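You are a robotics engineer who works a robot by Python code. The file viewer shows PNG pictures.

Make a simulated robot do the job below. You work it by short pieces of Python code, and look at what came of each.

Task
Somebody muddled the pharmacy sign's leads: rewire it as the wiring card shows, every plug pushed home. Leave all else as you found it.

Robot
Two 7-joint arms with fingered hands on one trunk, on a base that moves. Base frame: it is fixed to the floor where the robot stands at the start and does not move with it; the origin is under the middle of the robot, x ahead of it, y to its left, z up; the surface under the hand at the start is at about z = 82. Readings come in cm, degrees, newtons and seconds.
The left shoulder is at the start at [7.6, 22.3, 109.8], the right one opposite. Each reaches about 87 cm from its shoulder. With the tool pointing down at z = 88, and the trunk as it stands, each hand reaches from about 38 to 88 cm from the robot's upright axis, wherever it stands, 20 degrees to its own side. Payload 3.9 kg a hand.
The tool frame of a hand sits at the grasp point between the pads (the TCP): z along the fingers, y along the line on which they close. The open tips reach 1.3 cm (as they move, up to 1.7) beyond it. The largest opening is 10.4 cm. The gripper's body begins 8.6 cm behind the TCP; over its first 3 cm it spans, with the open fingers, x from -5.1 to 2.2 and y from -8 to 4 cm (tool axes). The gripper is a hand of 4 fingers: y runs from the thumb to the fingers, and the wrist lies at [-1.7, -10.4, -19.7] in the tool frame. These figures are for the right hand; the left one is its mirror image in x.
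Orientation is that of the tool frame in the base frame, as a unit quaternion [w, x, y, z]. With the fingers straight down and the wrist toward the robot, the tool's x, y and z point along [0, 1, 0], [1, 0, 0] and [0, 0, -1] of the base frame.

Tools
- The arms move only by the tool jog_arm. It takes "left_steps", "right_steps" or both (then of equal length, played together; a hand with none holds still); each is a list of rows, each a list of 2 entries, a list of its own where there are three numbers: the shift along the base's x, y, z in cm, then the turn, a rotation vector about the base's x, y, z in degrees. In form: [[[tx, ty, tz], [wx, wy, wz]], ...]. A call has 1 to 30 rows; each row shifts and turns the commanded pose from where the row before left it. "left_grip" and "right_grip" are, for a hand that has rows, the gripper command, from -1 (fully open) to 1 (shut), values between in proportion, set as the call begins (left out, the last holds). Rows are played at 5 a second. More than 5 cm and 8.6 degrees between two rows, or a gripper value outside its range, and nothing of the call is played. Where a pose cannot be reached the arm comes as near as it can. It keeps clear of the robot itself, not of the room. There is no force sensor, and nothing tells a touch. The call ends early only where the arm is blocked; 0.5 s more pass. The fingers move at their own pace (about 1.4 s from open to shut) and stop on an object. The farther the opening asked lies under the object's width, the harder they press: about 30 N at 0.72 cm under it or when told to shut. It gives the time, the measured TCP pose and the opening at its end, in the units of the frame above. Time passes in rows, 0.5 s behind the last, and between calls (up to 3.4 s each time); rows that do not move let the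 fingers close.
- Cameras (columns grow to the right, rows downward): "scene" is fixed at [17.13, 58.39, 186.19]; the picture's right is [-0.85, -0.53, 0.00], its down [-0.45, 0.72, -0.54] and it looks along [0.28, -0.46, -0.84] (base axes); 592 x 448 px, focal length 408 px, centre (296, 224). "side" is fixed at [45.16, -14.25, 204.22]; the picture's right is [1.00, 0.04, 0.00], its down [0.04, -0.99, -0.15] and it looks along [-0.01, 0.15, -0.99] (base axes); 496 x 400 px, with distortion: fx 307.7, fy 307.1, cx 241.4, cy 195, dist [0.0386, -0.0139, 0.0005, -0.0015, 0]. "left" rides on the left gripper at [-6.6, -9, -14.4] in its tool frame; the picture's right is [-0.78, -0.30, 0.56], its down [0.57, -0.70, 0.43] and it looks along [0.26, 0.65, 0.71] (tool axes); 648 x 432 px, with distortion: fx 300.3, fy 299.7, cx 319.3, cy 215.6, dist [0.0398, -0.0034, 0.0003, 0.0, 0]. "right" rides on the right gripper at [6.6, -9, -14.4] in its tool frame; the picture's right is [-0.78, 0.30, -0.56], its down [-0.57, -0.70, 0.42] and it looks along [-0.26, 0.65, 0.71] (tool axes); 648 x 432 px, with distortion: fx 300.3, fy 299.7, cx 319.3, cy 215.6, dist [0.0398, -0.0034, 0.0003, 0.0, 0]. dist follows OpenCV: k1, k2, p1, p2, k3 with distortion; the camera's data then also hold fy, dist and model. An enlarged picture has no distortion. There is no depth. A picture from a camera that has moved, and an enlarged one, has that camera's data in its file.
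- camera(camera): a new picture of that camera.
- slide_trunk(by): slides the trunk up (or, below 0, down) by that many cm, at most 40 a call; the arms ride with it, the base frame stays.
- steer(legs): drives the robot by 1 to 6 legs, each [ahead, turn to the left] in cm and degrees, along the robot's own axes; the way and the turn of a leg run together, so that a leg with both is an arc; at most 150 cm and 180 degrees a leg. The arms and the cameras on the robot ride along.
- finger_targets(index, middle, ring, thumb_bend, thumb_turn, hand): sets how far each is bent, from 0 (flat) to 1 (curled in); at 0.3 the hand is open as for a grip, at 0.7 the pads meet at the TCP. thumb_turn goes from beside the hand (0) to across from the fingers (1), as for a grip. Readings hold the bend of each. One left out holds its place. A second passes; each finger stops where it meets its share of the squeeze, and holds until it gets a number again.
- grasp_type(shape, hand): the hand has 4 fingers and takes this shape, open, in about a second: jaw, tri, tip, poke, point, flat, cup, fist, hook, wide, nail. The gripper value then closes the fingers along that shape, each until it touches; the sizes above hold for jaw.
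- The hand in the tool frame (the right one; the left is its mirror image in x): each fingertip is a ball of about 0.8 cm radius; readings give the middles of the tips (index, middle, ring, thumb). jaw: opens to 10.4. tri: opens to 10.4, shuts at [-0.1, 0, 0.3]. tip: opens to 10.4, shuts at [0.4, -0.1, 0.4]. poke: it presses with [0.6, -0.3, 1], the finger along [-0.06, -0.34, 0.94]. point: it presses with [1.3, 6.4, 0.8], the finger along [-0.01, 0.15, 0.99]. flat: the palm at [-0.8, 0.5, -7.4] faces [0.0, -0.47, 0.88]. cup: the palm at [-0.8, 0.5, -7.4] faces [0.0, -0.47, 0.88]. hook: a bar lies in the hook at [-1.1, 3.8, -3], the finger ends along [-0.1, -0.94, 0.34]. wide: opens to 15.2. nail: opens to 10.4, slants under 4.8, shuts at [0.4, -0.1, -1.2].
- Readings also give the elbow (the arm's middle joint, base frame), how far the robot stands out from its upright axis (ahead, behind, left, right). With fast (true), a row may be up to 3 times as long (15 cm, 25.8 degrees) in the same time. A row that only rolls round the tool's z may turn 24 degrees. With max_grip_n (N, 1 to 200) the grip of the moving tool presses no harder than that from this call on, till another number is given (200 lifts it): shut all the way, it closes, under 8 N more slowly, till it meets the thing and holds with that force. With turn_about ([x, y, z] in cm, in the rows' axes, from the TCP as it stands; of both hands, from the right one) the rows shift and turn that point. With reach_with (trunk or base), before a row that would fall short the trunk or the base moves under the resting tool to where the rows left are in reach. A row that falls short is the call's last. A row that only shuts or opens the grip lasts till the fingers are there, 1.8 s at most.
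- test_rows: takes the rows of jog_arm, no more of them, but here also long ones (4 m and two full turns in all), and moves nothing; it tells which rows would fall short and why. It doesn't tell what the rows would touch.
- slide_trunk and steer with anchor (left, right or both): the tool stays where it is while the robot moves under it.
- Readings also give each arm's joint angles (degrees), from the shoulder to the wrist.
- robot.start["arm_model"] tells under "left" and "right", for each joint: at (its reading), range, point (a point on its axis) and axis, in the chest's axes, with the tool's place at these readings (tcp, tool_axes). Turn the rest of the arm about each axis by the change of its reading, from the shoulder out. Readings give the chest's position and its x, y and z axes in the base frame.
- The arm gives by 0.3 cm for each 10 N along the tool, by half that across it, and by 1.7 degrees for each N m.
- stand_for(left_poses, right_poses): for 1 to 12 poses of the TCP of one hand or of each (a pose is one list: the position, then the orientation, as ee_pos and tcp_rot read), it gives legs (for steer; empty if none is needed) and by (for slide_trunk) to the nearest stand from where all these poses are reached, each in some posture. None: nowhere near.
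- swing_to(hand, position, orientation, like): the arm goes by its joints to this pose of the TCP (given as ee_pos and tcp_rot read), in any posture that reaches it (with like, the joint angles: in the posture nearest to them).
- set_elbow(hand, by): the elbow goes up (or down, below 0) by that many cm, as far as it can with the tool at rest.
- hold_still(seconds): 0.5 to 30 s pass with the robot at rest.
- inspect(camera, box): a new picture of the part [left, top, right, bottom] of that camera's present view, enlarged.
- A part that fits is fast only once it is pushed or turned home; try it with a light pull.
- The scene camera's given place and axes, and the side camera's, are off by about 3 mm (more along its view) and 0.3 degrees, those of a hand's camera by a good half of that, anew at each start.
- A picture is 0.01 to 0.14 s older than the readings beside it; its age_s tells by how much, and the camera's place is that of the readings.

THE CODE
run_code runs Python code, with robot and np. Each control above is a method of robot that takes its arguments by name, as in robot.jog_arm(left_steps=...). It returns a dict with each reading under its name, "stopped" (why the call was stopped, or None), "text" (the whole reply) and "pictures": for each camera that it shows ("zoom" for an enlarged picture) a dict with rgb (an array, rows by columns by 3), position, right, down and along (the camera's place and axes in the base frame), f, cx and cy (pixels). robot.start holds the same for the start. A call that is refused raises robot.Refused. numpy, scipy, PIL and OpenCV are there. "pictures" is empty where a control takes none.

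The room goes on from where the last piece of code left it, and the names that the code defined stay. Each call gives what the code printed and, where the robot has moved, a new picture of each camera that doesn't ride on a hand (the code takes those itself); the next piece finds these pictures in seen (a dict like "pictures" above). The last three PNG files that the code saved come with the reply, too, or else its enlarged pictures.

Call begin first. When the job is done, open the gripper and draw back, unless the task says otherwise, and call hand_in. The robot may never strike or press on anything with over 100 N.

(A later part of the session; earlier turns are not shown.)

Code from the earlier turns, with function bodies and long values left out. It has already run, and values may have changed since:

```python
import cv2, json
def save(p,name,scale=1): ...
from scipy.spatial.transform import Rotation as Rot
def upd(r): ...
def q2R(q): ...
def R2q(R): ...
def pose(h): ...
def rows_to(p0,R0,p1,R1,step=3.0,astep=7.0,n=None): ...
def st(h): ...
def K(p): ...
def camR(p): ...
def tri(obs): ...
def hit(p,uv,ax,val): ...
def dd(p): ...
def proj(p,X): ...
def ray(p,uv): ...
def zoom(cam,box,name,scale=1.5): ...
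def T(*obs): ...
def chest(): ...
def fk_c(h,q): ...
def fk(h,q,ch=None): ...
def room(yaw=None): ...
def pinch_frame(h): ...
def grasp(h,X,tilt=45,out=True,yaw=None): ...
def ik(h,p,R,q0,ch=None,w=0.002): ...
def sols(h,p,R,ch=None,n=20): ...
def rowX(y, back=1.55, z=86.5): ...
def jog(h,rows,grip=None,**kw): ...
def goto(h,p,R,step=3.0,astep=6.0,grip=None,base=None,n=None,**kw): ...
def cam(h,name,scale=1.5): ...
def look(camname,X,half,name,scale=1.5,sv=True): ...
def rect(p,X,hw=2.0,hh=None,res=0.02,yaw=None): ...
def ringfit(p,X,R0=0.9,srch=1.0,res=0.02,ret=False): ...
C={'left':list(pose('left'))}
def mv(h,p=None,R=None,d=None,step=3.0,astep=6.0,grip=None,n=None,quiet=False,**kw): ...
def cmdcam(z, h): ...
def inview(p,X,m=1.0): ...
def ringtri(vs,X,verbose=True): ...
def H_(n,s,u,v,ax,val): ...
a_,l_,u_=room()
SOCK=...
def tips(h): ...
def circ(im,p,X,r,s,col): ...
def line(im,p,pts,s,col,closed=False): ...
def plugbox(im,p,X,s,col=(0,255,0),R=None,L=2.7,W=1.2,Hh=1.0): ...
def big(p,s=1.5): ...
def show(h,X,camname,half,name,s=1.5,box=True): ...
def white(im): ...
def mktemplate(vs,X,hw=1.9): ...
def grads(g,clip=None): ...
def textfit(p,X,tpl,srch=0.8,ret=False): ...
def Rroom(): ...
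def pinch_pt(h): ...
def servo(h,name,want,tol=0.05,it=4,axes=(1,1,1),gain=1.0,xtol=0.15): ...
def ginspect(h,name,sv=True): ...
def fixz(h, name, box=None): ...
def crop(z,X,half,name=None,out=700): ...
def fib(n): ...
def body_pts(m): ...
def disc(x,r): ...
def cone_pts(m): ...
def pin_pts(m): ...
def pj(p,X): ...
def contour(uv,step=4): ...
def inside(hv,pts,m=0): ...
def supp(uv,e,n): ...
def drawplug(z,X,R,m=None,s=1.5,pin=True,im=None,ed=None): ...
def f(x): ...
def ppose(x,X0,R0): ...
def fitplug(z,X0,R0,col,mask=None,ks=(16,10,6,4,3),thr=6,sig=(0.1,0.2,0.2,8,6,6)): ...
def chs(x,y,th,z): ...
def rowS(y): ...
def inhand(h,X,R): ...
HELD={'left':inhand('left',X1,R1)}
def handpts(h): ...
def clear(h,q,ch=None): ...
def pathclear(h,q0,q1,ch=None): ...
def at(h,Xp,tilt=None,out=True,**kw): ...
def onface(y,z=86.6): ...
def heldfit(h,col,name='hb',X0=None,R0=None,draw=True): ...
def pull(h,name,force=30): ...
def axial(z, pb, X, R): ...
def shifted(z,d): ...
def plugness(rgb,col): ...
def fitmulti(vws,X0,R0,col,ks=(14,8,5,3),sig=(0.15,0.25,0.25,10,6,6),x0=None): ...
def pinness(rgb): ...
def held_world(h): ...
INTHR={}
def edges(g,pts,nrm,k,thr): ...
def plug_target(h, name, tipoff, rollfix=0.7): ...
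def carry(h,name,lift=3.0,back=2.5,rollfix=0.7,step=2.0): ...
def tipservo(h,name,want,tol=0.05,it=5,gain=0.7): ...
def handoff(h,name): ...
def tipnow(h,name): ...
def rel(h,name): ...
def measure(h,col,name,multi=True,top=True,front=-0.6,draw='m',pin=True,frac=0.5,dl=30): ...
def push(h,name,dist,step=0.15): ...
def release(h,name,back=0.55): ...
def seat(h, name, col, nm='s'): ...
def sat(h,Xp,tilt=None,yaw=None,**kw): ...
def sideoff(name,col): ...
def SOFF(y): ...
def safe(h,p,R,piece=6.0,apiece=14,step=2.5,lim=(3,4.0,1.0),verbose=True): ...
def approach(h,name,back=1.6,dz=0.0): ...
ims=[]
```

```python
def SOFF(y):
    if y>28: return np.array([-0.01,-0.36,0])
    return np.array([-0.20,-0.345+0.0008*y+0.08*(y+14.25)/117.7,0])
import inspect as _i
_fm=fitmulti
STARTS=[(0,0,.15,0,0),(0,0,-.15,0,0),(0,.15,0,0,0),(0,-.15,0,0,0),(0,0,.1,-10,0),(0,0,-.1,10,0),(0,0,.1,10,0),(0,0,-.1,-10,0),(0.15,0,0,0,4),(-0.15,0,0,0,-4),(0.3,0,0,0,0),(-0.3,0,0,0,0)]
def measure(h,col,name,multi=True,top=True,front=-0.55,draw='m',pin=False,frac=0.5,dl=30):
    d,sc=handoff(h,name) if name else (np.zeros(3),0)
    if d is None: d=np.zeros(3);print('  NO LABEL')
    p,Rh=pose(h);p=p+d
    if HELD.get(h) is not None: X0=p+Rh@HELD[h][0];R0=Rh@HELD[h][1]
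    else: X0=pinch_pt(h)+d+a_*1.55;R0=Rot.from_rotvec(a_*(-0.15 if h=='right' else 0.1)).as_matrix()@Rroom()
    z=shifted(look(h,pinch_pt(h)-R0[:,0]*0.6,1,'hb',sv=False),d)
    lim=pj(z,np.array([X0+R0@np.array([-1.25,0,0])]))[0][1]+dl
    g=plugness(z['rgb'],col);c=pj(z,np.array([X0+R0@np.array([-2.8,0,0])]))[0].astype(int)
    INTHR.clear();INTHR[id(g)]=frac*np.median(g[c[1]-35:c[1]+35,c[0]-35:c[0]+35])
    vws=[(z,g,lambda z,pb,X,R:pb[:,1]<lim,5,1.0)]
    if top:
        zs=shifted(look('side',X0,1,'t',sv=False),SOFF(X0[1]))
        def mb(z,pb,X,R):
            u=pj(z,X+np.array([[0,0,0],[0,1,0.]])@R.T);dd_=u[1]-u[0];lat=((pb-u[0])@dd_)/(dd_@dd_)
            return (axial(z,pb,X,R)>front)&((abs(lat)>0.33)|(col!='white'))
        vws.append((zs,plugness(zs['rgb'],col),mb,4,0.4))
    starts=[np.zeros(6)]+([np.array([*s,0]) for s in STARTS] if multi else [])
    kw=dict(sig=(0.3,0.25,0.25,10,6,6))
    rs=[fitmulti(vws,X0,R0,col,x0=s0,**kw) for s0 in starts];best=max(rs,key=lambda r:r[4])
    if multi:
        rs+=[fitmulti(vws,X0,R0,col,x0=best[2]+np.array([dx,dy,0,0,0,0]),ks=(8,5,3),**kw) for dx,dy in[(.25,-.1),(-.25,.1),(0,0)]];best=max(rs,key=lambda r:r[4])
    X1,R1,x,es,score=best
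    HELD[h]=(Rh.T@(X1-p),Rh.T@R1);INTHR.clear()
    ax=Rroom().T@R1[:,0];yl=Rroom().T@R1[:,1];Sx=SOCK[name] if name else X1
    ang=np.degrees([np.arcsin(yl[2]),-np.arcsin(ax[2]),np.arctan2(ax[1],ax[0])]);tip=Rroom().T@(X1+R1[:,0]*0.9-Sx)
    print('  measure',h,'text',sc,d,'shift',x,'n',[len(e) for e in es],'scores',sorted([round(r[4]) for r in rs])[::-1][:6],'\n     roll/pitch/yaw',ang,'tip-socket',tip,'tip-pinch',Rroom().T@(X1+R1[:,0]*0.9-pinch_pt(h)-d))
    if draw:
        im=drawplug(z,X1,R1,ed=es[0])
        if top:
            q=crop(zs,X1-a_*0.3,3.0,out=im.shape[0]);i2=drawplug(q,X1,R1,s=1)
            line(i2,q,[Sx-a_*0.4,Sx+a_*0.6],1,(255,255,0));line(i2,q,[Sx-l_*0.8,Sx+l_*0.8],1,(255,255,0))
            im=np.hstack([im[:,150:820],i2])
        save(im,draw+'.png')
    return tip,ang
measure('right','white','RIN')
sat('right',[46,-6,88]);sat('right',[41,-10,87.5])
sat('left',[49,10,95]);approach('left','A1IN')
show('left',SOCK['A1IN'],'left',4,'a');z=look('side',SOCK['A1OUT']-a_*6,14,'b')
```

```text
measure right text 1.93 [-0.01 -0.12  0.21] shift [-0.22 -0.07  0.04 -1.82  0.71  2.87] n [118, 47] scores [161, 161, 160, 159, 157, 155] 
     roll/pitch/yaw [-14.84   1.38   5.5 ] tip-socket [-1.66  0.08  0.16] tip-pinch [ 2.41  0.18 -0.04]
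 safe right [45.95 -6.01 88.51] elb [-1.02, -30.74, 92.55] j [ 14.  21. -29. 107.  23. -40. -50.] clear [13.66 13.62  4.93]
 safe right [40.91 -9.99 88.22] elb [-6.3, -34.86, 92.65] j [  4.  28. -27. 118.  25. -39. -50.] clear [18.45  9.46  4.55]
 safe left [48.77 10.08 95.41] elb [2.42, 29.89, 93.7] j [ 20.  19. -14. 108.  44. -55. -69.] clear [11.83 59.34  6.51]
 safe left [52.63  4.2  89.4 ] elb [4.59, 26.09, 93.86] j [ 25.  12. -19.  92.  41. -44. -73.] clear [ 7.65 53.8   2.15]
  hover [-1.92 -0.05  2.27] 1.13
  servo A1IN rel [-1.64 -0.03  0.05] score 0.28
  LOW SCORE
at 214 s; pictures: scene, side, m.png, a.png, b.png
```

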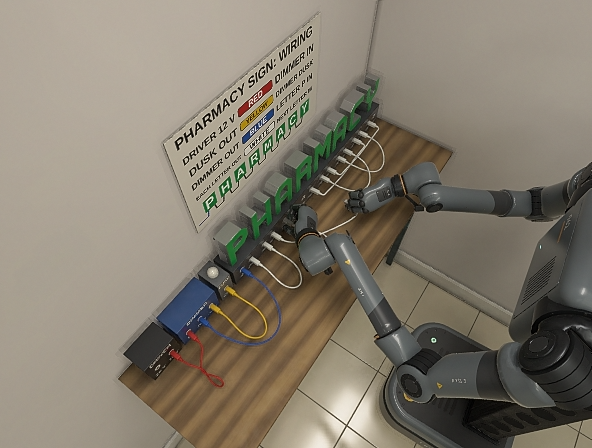

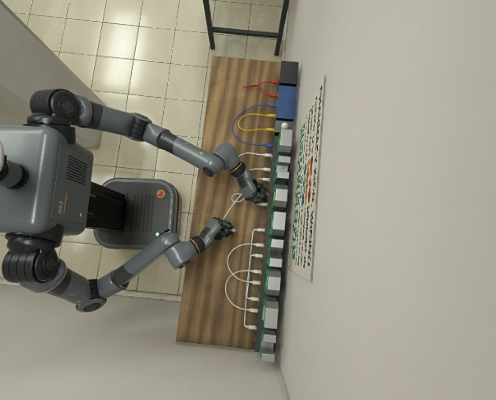

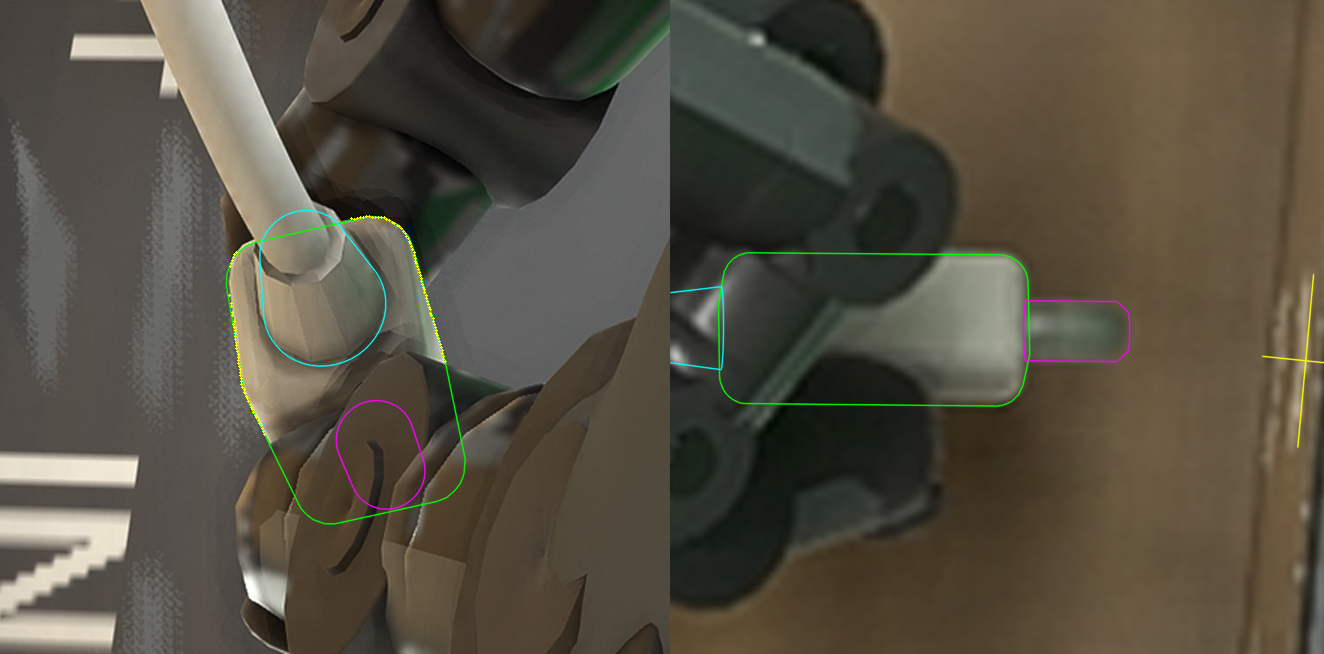

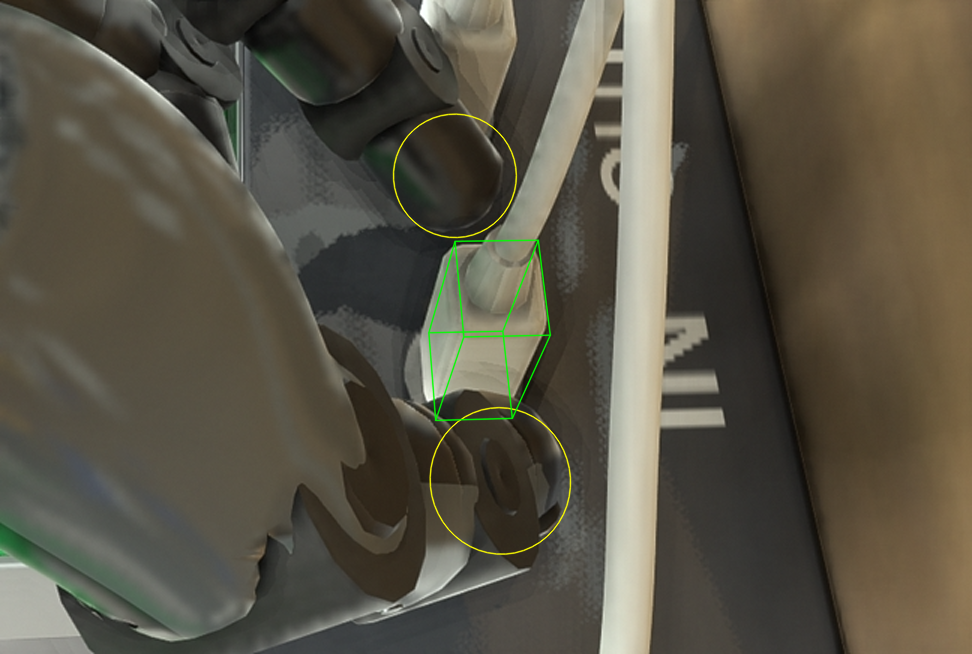

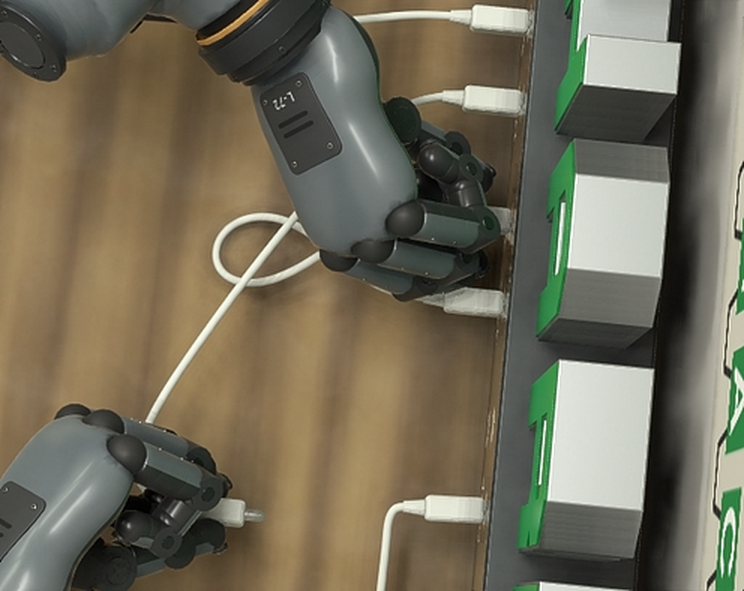

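```python
sat('right',[41.5,-7.5,85.8])
print(rel('left','A1IN')[:2])
pull('left','A1IN')
measure('left','white','A1IN')
```

```text
safe right [41.38 -7.62 86.59] elb [-5.79, -31.89, 91.69] j [  5.  23. -29. 114.  21. -38. -51.] clear [18.06 12.    2.94]
(array([-1.65, -0.04,  0.05]), 1.63)
  closed 0.61 [-0.75, 0.83, 0.41] [0.24, -1.26, 0.26] (array([-1.72,  0.27,  0.02]), 1.63)
 mv left at [50.33  4.51 87.21] err [-0.17 -0.02 -0.09] ang [-0.16 -0.15  0.05] elb [2.24, 27.18, 92.94] j [ 21.  14. -22.  95.  40. -42. -72.] w 0.47
  out (array([-4.24,  0.02, -0.04]), 1.97) 0.47
  measure left text 1.93 [-0.   -0.01 -0.13] shift [ 0.01  0.04 -0.1  -5.5   4.63  1.99] n [107, 45] scores [148, 143, 141, 139, 113, 112] 
     roll/pitch/yaw [0.3  4.72 1.77] tip-socket [-1.79  0.13 -0.34] tip-pinch [ 2.45  0.12 -0.3 ]
at 221 s; pictures: scene, side, m.png
```

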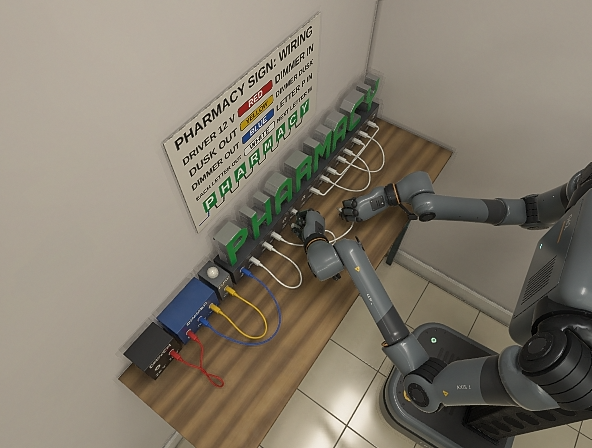

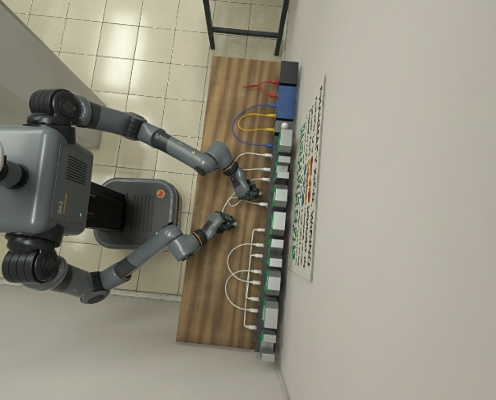

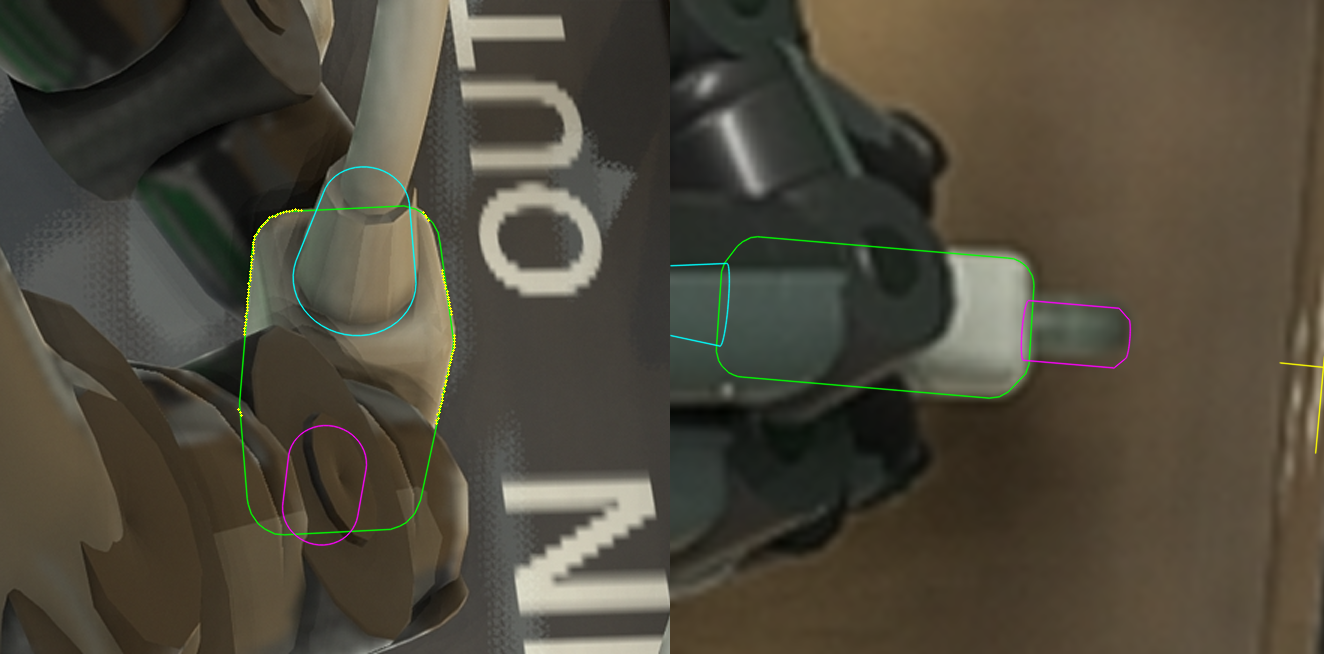

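```python
def carry(h,name,lift=3.0,back=2.0,rollfix=0.4,step=2.0):
    p,R=plug_target(h,name,[-back,0,lift],rollfix)
    safe(h,C[h][0]+u_*lift-a_*0.3,C[h][1],step=1.5,verbose=False)
    safe(h,p,R,step=step,verbose=False)
    safe(h,p-u_*lift+a_*(back-0.9),R,step=1.0,lim=(3,4,0))
carry('left','RIN')
measure('left','white','RIN')
z=look('side',SOCK['A1OUT']-a_*6,14,'b')
```

```text
safe left [50.5  -5.54 87.23] elb [5.66, 25.65, 94.47] j [ 29.  14. -39.  86.  25. -28. -52.] clear [ 9.82 44.04  3.52]
  measure left text 2.18 [0.01 0.11 0.1 ] shift [ 0.06  0.   -0.02  6.3  -2.11 -5.41] n [120, 42] scores [158, 154, 151, 151, 146, 145] 
     roll/pitch/yaw [ 6.7  -1.79 -5.59] tip-socket [-0.92 -0.29  0.17] tip-pinch [ 2.51 -0.2  -0.04]
at 226 s; pictures: scene, side, m.png, b.png
```

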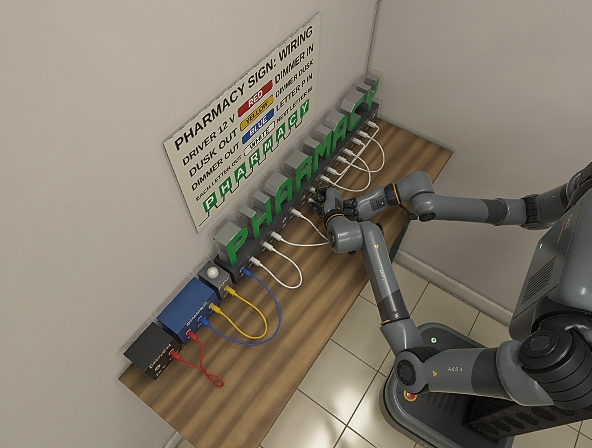

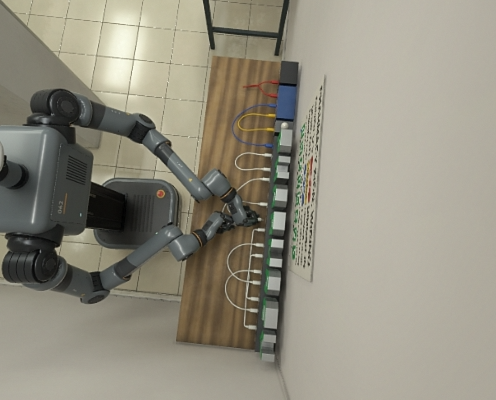

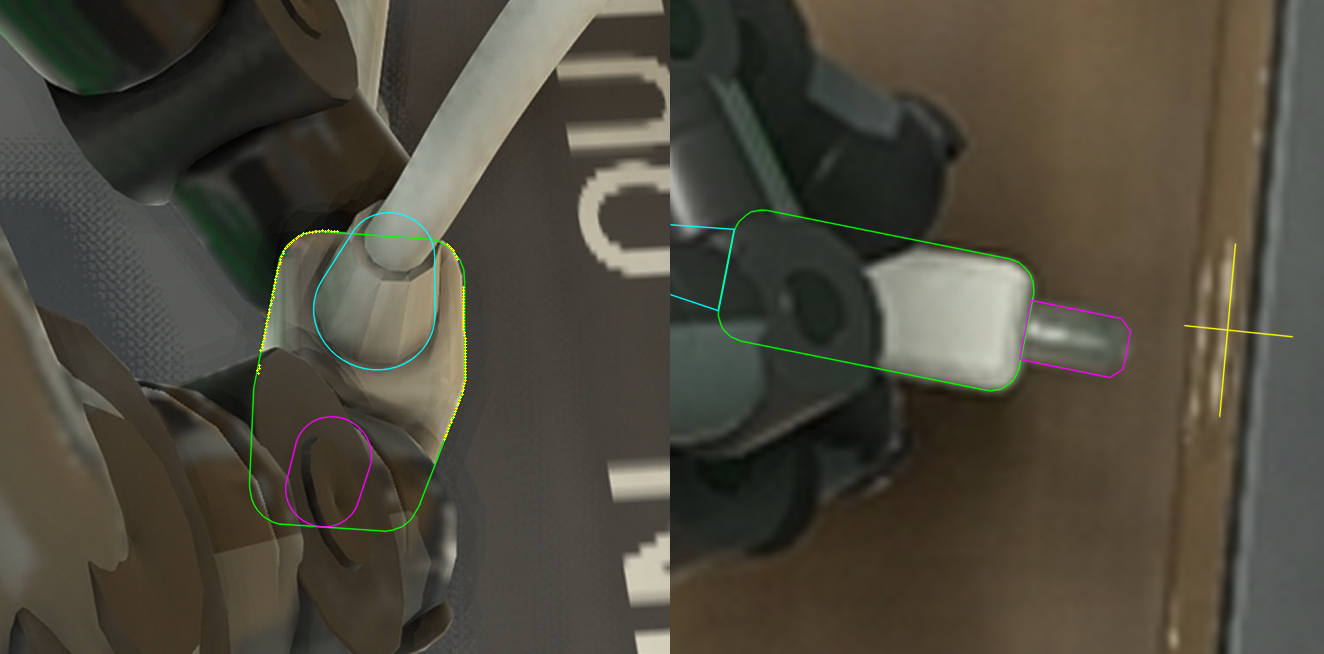

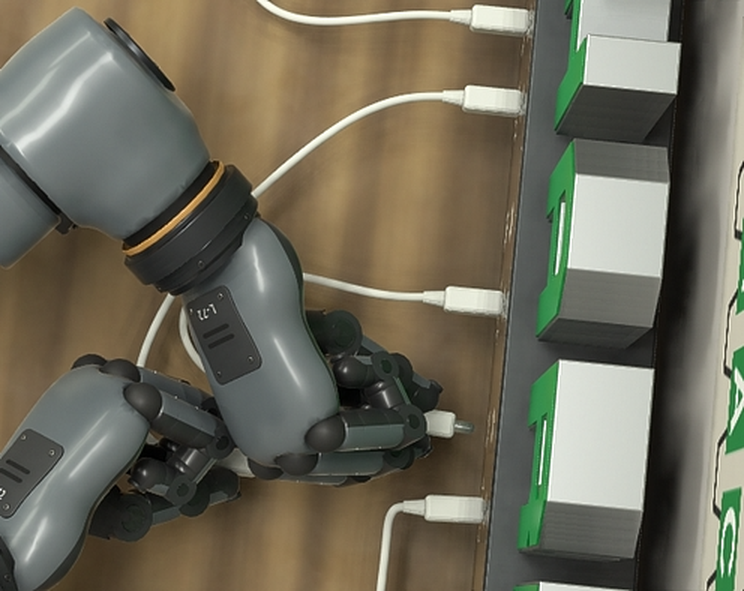

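```python
sat('right',[40,-7.5,85.8])
def reaim(h,name,back=0.5,rollfix=0.0):
    t,w=tipnow(h,name);Xw,Rw=held_world(h);d=SOCK[name]+Rroom()@t-(Xw+Rw[:,0]*0.9)   # label correction
    p,R=plug_target(h,name,[-back,0,0],rollfix);pm,Rm=pose(h)
    mv(h,C[h][0]+(p-d-pm),R@Rm.T@C[h][1],step=0.4,astep=2,quiet=True)
reaim('left','RIN')
measure('left','white','RIN')
```

```text
safe right [40.04 -7.65 86.53] elb [-7.43, -32.31, 91.54] j [  2.  23. -30. 116.  20. -38. -51.] clear [19.52 11.69  2.85]
  measure left text 2.07 [ 0.    0.04 -0.  ] shift [ 0.01  0.03 -0.01  0.02  0.46 -0.24] n [116, 45] scores [159, 158, 156, 156, 155, 154] 
     roll/pitch/yaw [ 6.65  0.59 -0.37] tip-socket [-0.53 -0.   -0.08] tip-pinch [ 2.52  0.06 -0.16]
at 228 s; pictures: scene, side, m.png
```

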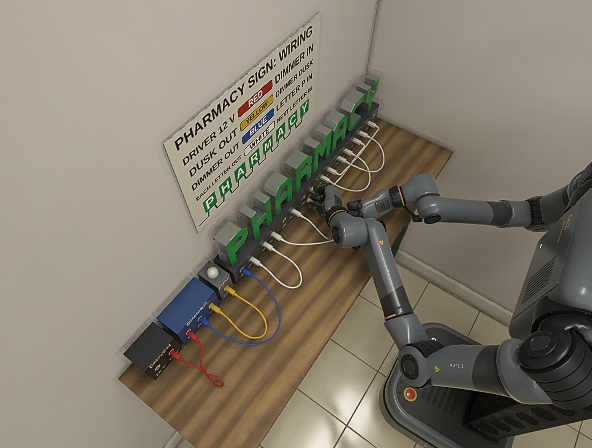

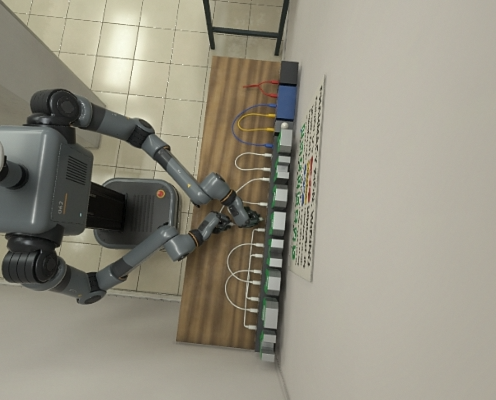

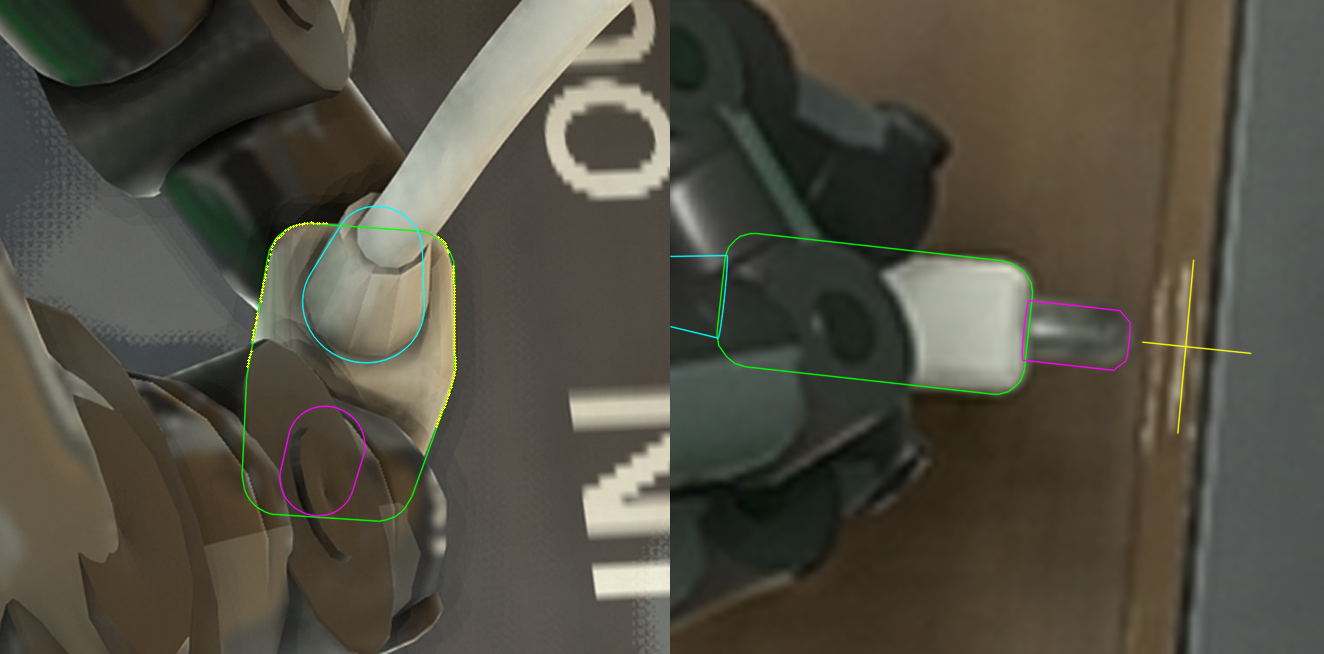

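```python
mv('left',d=a_*0.3+u_*0.05,quiet=True,step=0.15)
push('left','RIN',0.55)
measure('left','white','RIN',multi=True)
```

```text
push 0.55 tip [ 0.33  0.1  -0.09] 2.01 lag [-0.12 -0.1   0.16] w 0.44 [-0.75, 0.83, 0.41] [0.12, -1.18, 0.24]
  measure left text 2.0 [ 0.01  0.13 -0.11] shift [-0.15 -0.12  0.11  2.42  1.41 -1.65] n [105, 45] scores [146, 145, 145, 144, 142, 140] 
     roll/pitch/yaw [ 8.99  2.05 -1.86] tip-socket [ 0.18 -0.09 -0.05] tip-pinch [ 2.37 -0.12 -0.11]
at 230 s; pictures: scene, side, m.png
```

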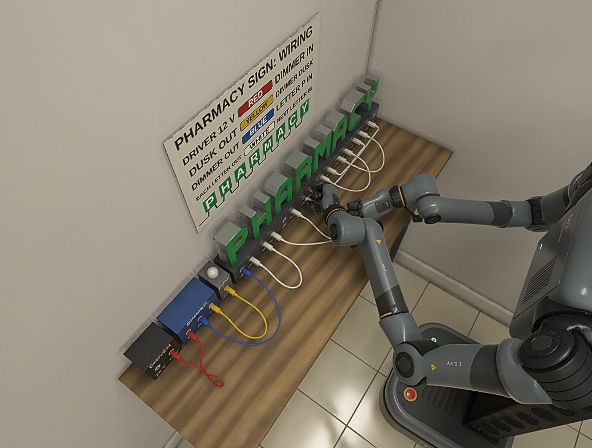

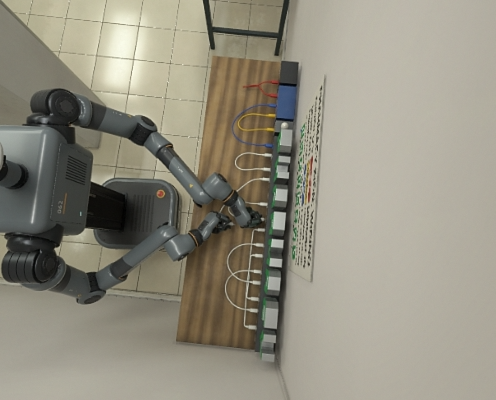

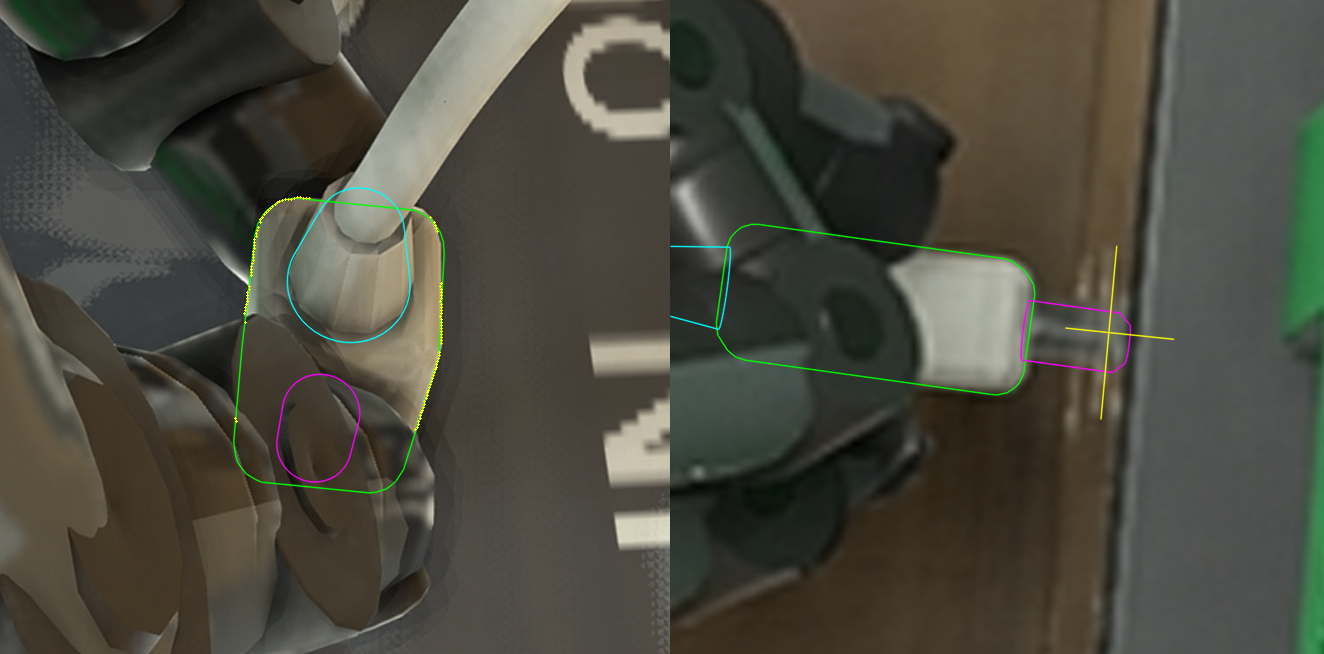

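```python
def topview(name,nm='a'):
    X=SOCK[name];zs=shifted(look('side',X-a_*1.4,1,'t',sv=False),SOFF(X[1]));q=crop(zs,X-a_*1,3.0,out=600);im=q['rgb'].copy()
    line(im,q,[X+l_*0.7,X+l_*1.5],1,(255,0,0));line(im,q,[X-l_*0.7,X-l_*1.5],1,(255,0,0));return im
def home(h,name,n=6):
    for k in range(n):
        t=push(h,name,0.35);lag=(pose(h)[0]-C[h][0])@a_
        if t[0]>0.95 or lag<-1.05: break
    z=look(h,pinch_pt(h),3,'b',sv=False)
    save(np.hstack([topview(name),cv2.resize(z['rgb'],(892,600))]),'a.png')
home('left','RIN')
```

```text
push 0.35 tip [ 0.26 -0.21  0.01] 2.0 lag [-0.38 -0.18  0.06] w 0.44 [-0.73, 0.7, 0.41] [0.12, -1.18, 0.24]
  push 0.35 tip [ 0.44 -0.12  0.17] 1.91 lag [-0.56 -0.09  0.22] w 0.46 [-0.73, 0.7, 0.41] [0.12, -1.18, 0.24]
  push 0.35 tip [ 0.85 -0.14 -0.  ] 1.9 lag [-0.49 -0.14  0.16] w 0.46 [-0.73, 0.7, 0.41] [0.12, -1.18, 0.24]
  push 0.35 tip [ 0.89 -0.24 -0.08] 1.86 lag [-0.81 -0.23 -0.03] w 0.45 [-0.68, 0.6, 0.27] [0.5, -1.22, 0.2]
  push 0.35 tip [ 0.99 -0.1  -0.26] 1.86 lag [-1.06 -0.09 -0.12] w 0.45 [-0.68, 0.6, 0.27] [0.5, -1.17, 0.17]
at 235 s; pictures: scene, side, a.png
```

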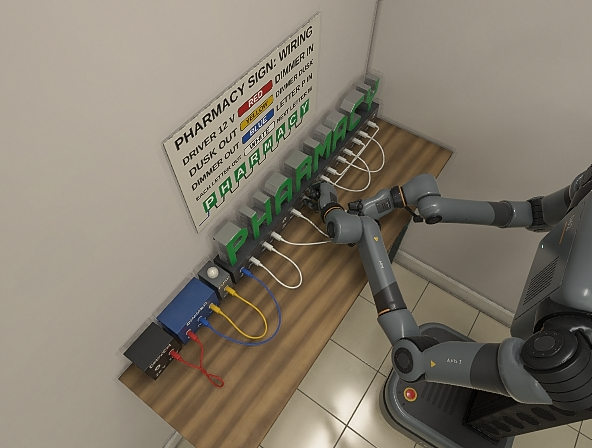

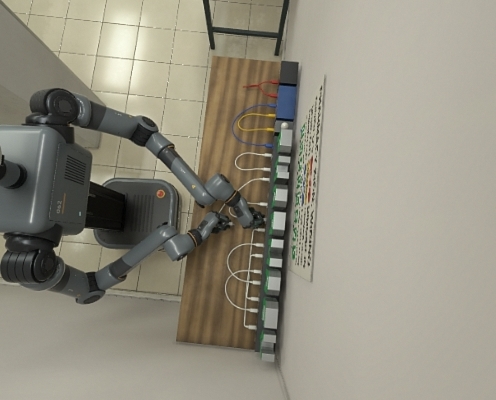

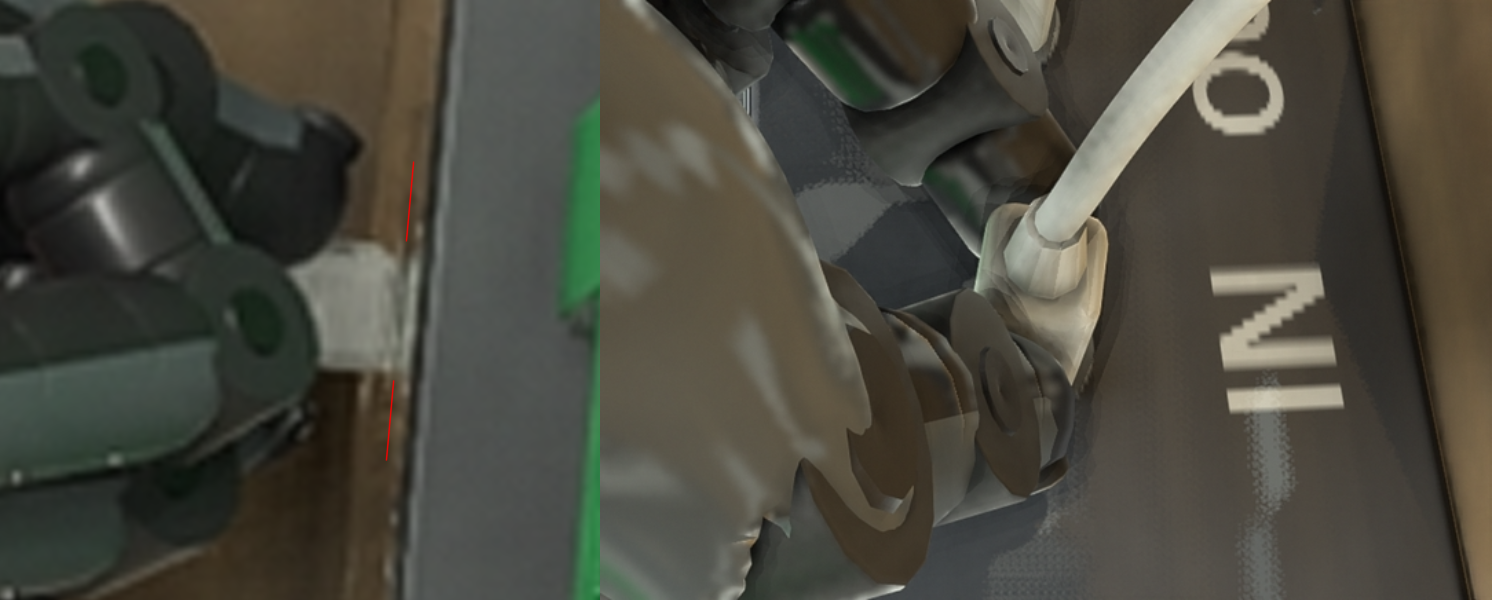

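```python
release('left','RIN',0.95)
sat('left',SOCK['RIN']-a_*3+u_*6+l_*5)
x,im1,z=seat('left','RIN','white');save(im1,'s.png')
sat('left',[47,14,98]);sat('left',[44,24,98])
sat('right',[43,-5,91])
measure('right','white','RIN')
z=look('side',SOCK['A1OUT']-a_*6,14,'b')
```

```text
unloaded lag [-0.29 -0.08 -0.09]
  open 2.32 (array([-1.34,  0.24,  0.07]), 1.77)
 mv left at [52.25 -5.7  90.29] err [ 0.07 -0.26  0.16] ang [ 0.15 -0.1  -0.07] elb [7.48, 25.34, 96.11] j [ 33.  13. -41.  85.  15. -31. -37.] w 2.31
 safe left [51.31 -0.59 93.27] elb [8.6, 32.01, 98.7] j [ 35.  28. -41.  96.  33. -35. -41.] clear [ 8.88 48.84  3.38]
  seat RIN ring 0.722 17 offset [ 0.42  0.   -0.   21.82  0.24 -2.31] 227
 safe left [46.95 13.77 98.65] elb [2.69, 43.86, 103.84] j [ 26.  54. -29. 116.  57. -35. -48.] clear [13.85 62.98  9.01]
 safe left [44.01 23.93 98.39] elb [-3.84, 48.76, 108.9] j [ 13.  70. -17. 118.  85. -29. -67.] clear [17.53 73.02 12.68]
 safe right [43.1  -5.12 91.63] elb [-2.3, -30.65, 91.99] j [ 11.  20. -30. 115.  19. -46. -47.] clear [16.78 13.71  7.95]
  measure right text 2.32 [-0.   -0.06  0.09] shift [-0.2   0.   -0.03  4.31 -0.01 -5.32] n [113, 49] scores [158, 152, 150, 142, 139, 116] 
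     roll/pitch/yaw [-10.64   1.14   0.48] tip-socket [-8.67 -0.29  4.55] tip-pinch [ 2.22 -0.04 -0.06]
at 250 s; pictures: scene, side, s.png, m.png, b.png
```

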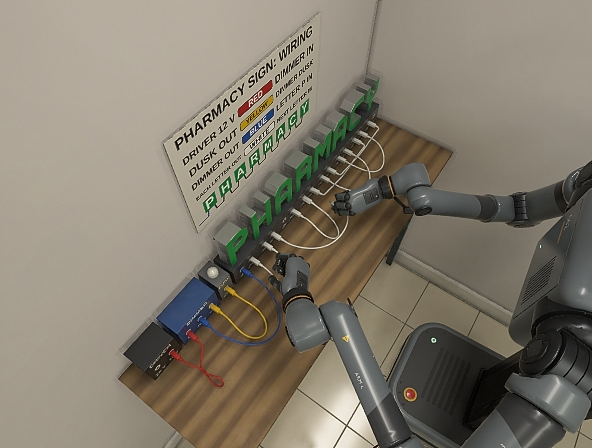

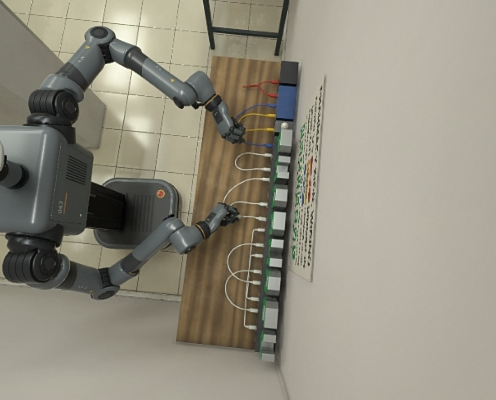

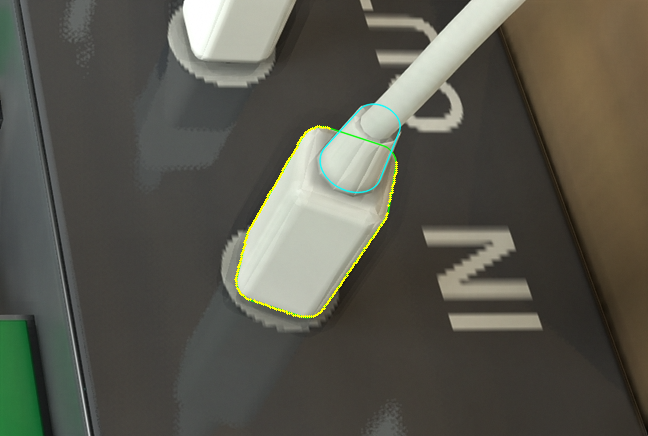

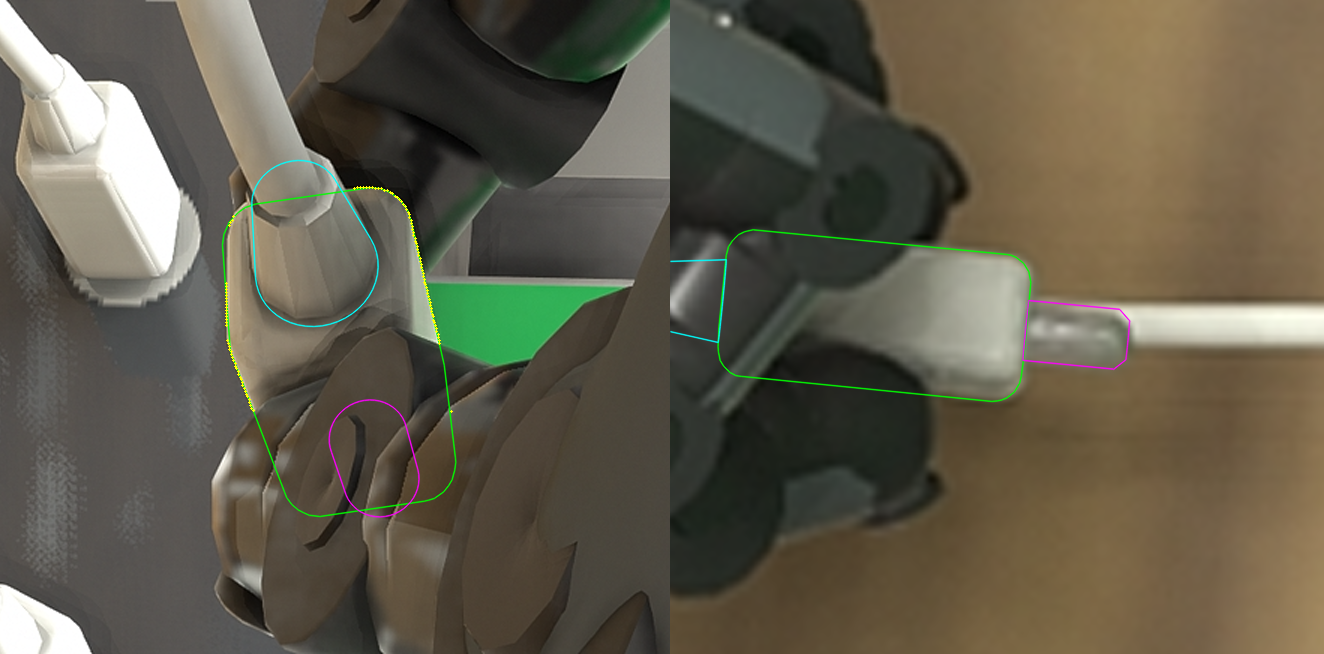

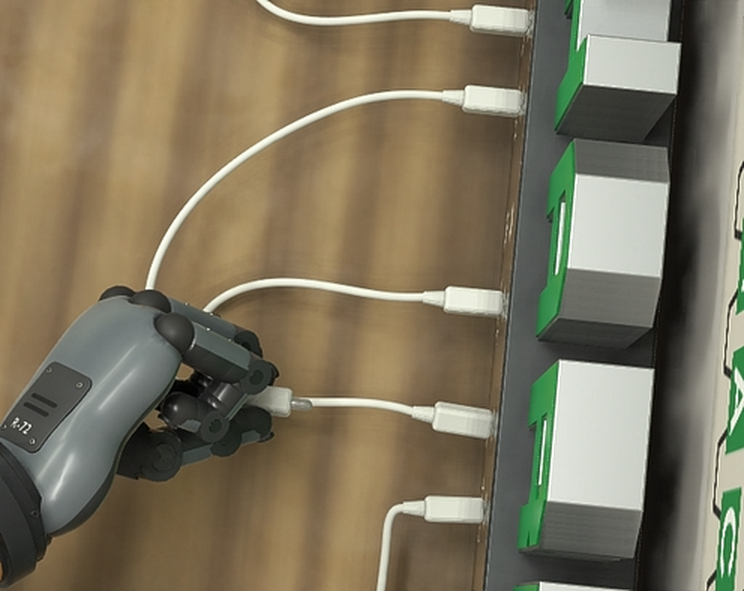

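```python
p,R=plug_target('right','A1IN',[-3,0,3.5],0.4);safe('right',p,R)
p,R=plug_target('right','A1IN',[-0.9,0,0],0.0);safe('right',p,R,lim=(3,4,0))
measure('right','white','A1IN')
reaim('right','A1IN')
measure('right','white','A1IN')
```

```text
safe right [49.31  4.56 90.88] elb [4.58, -25.18, 93.92] j [ 26.  12. -38.  93.   9. -35. -33.] clear [11.11 19.41  5.61]
 safe right [51.36  4.24 87.39] elb [5.86, -25.37, 94.88] j [ 29.  13. -40.  84.  10. -27. -30.] clear [ 8.98 19.31  3.43]
  measure right text 1.86 [0.   0.   0.15] shift [ 0.28 -0.01 -0.11  1.52  0.42  0.54] n [117, 47] scores [161, 160, 160, 159, 158, 152] 
     roll/pitch/yaw [-5.21  0.4   0.34] tip-socket [-0.68 -0.17  0.28] tip-pinch [ 2.5  -0.05 -0.15]
  measure right text 1.82 [0.   0.01 0.04] shift [-0.15  0.01  0.12  0.08  0.02  0.51] n [128, 47] scores [172, 172, 171, 170, 168, 158] 
     roll/pitch/yaw [-5.06 -0.06  0.57] tip-socket [-0.49  0.2   0.  ] tip-pinch [ 2.36 -0.03 -0.01]
at 258 s; pictures: scene, side, m.png
```

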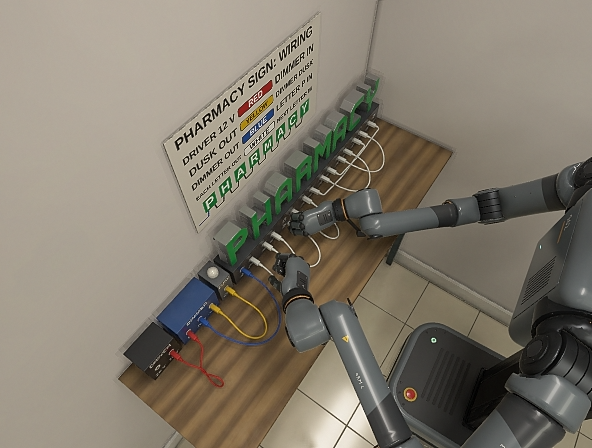

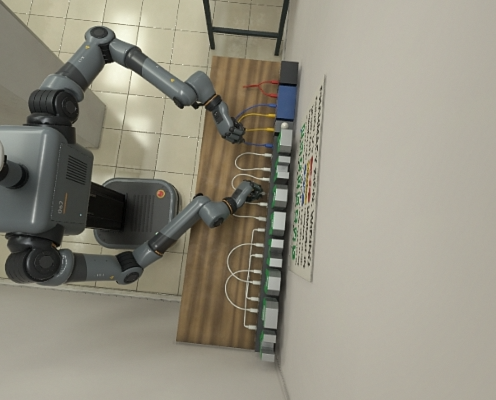

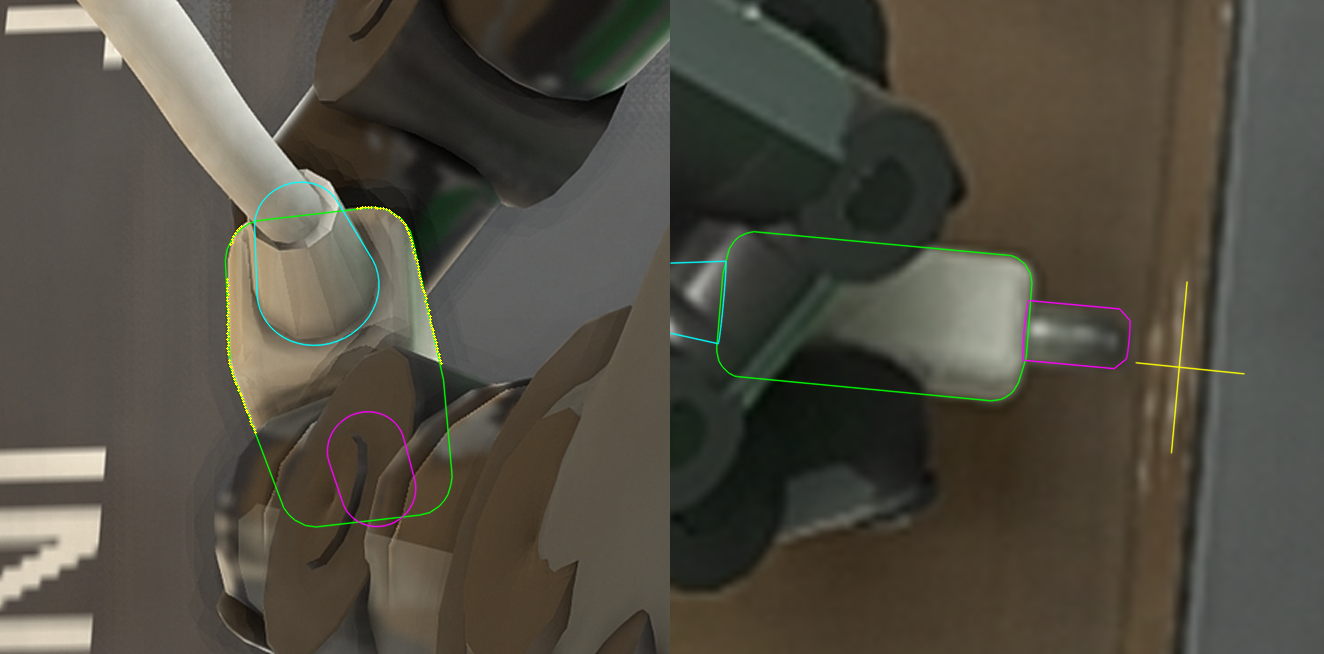

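```python
mv('right',d=a_*0.25-l_*0.13,quiet=True,step=0.15);print(tipnow('right','A1IN'))
push('right','A1IN',0.6)
measure('right','white','A1IN')
```

```text
(array([-0.26,  0.11, -0.03]), 1.76)
  push 0.6 tip [0.15 0.11 0.17] 1.79 lag [-0.11  0.01  0.31] w 0.36 [0.66, 0.84, 0.41] [-0.04, -1.09, 0.22]
  measure right text 1.8 [0.   0.01 0.15] shift [ 0.02 -0.1  -0.13 -1.48  0.7   0.04] n [116, 47] scores [161, 160, 159, 151, 149, 132] 
     roll/pitch/yaw [-6.53  0.66  0.6 ] tip-socket [0.18 0.02 0.01] tip-pinch [ 2.38 -0.12 -0.17]
at 260 s; pictures: scene, side, m.png
```

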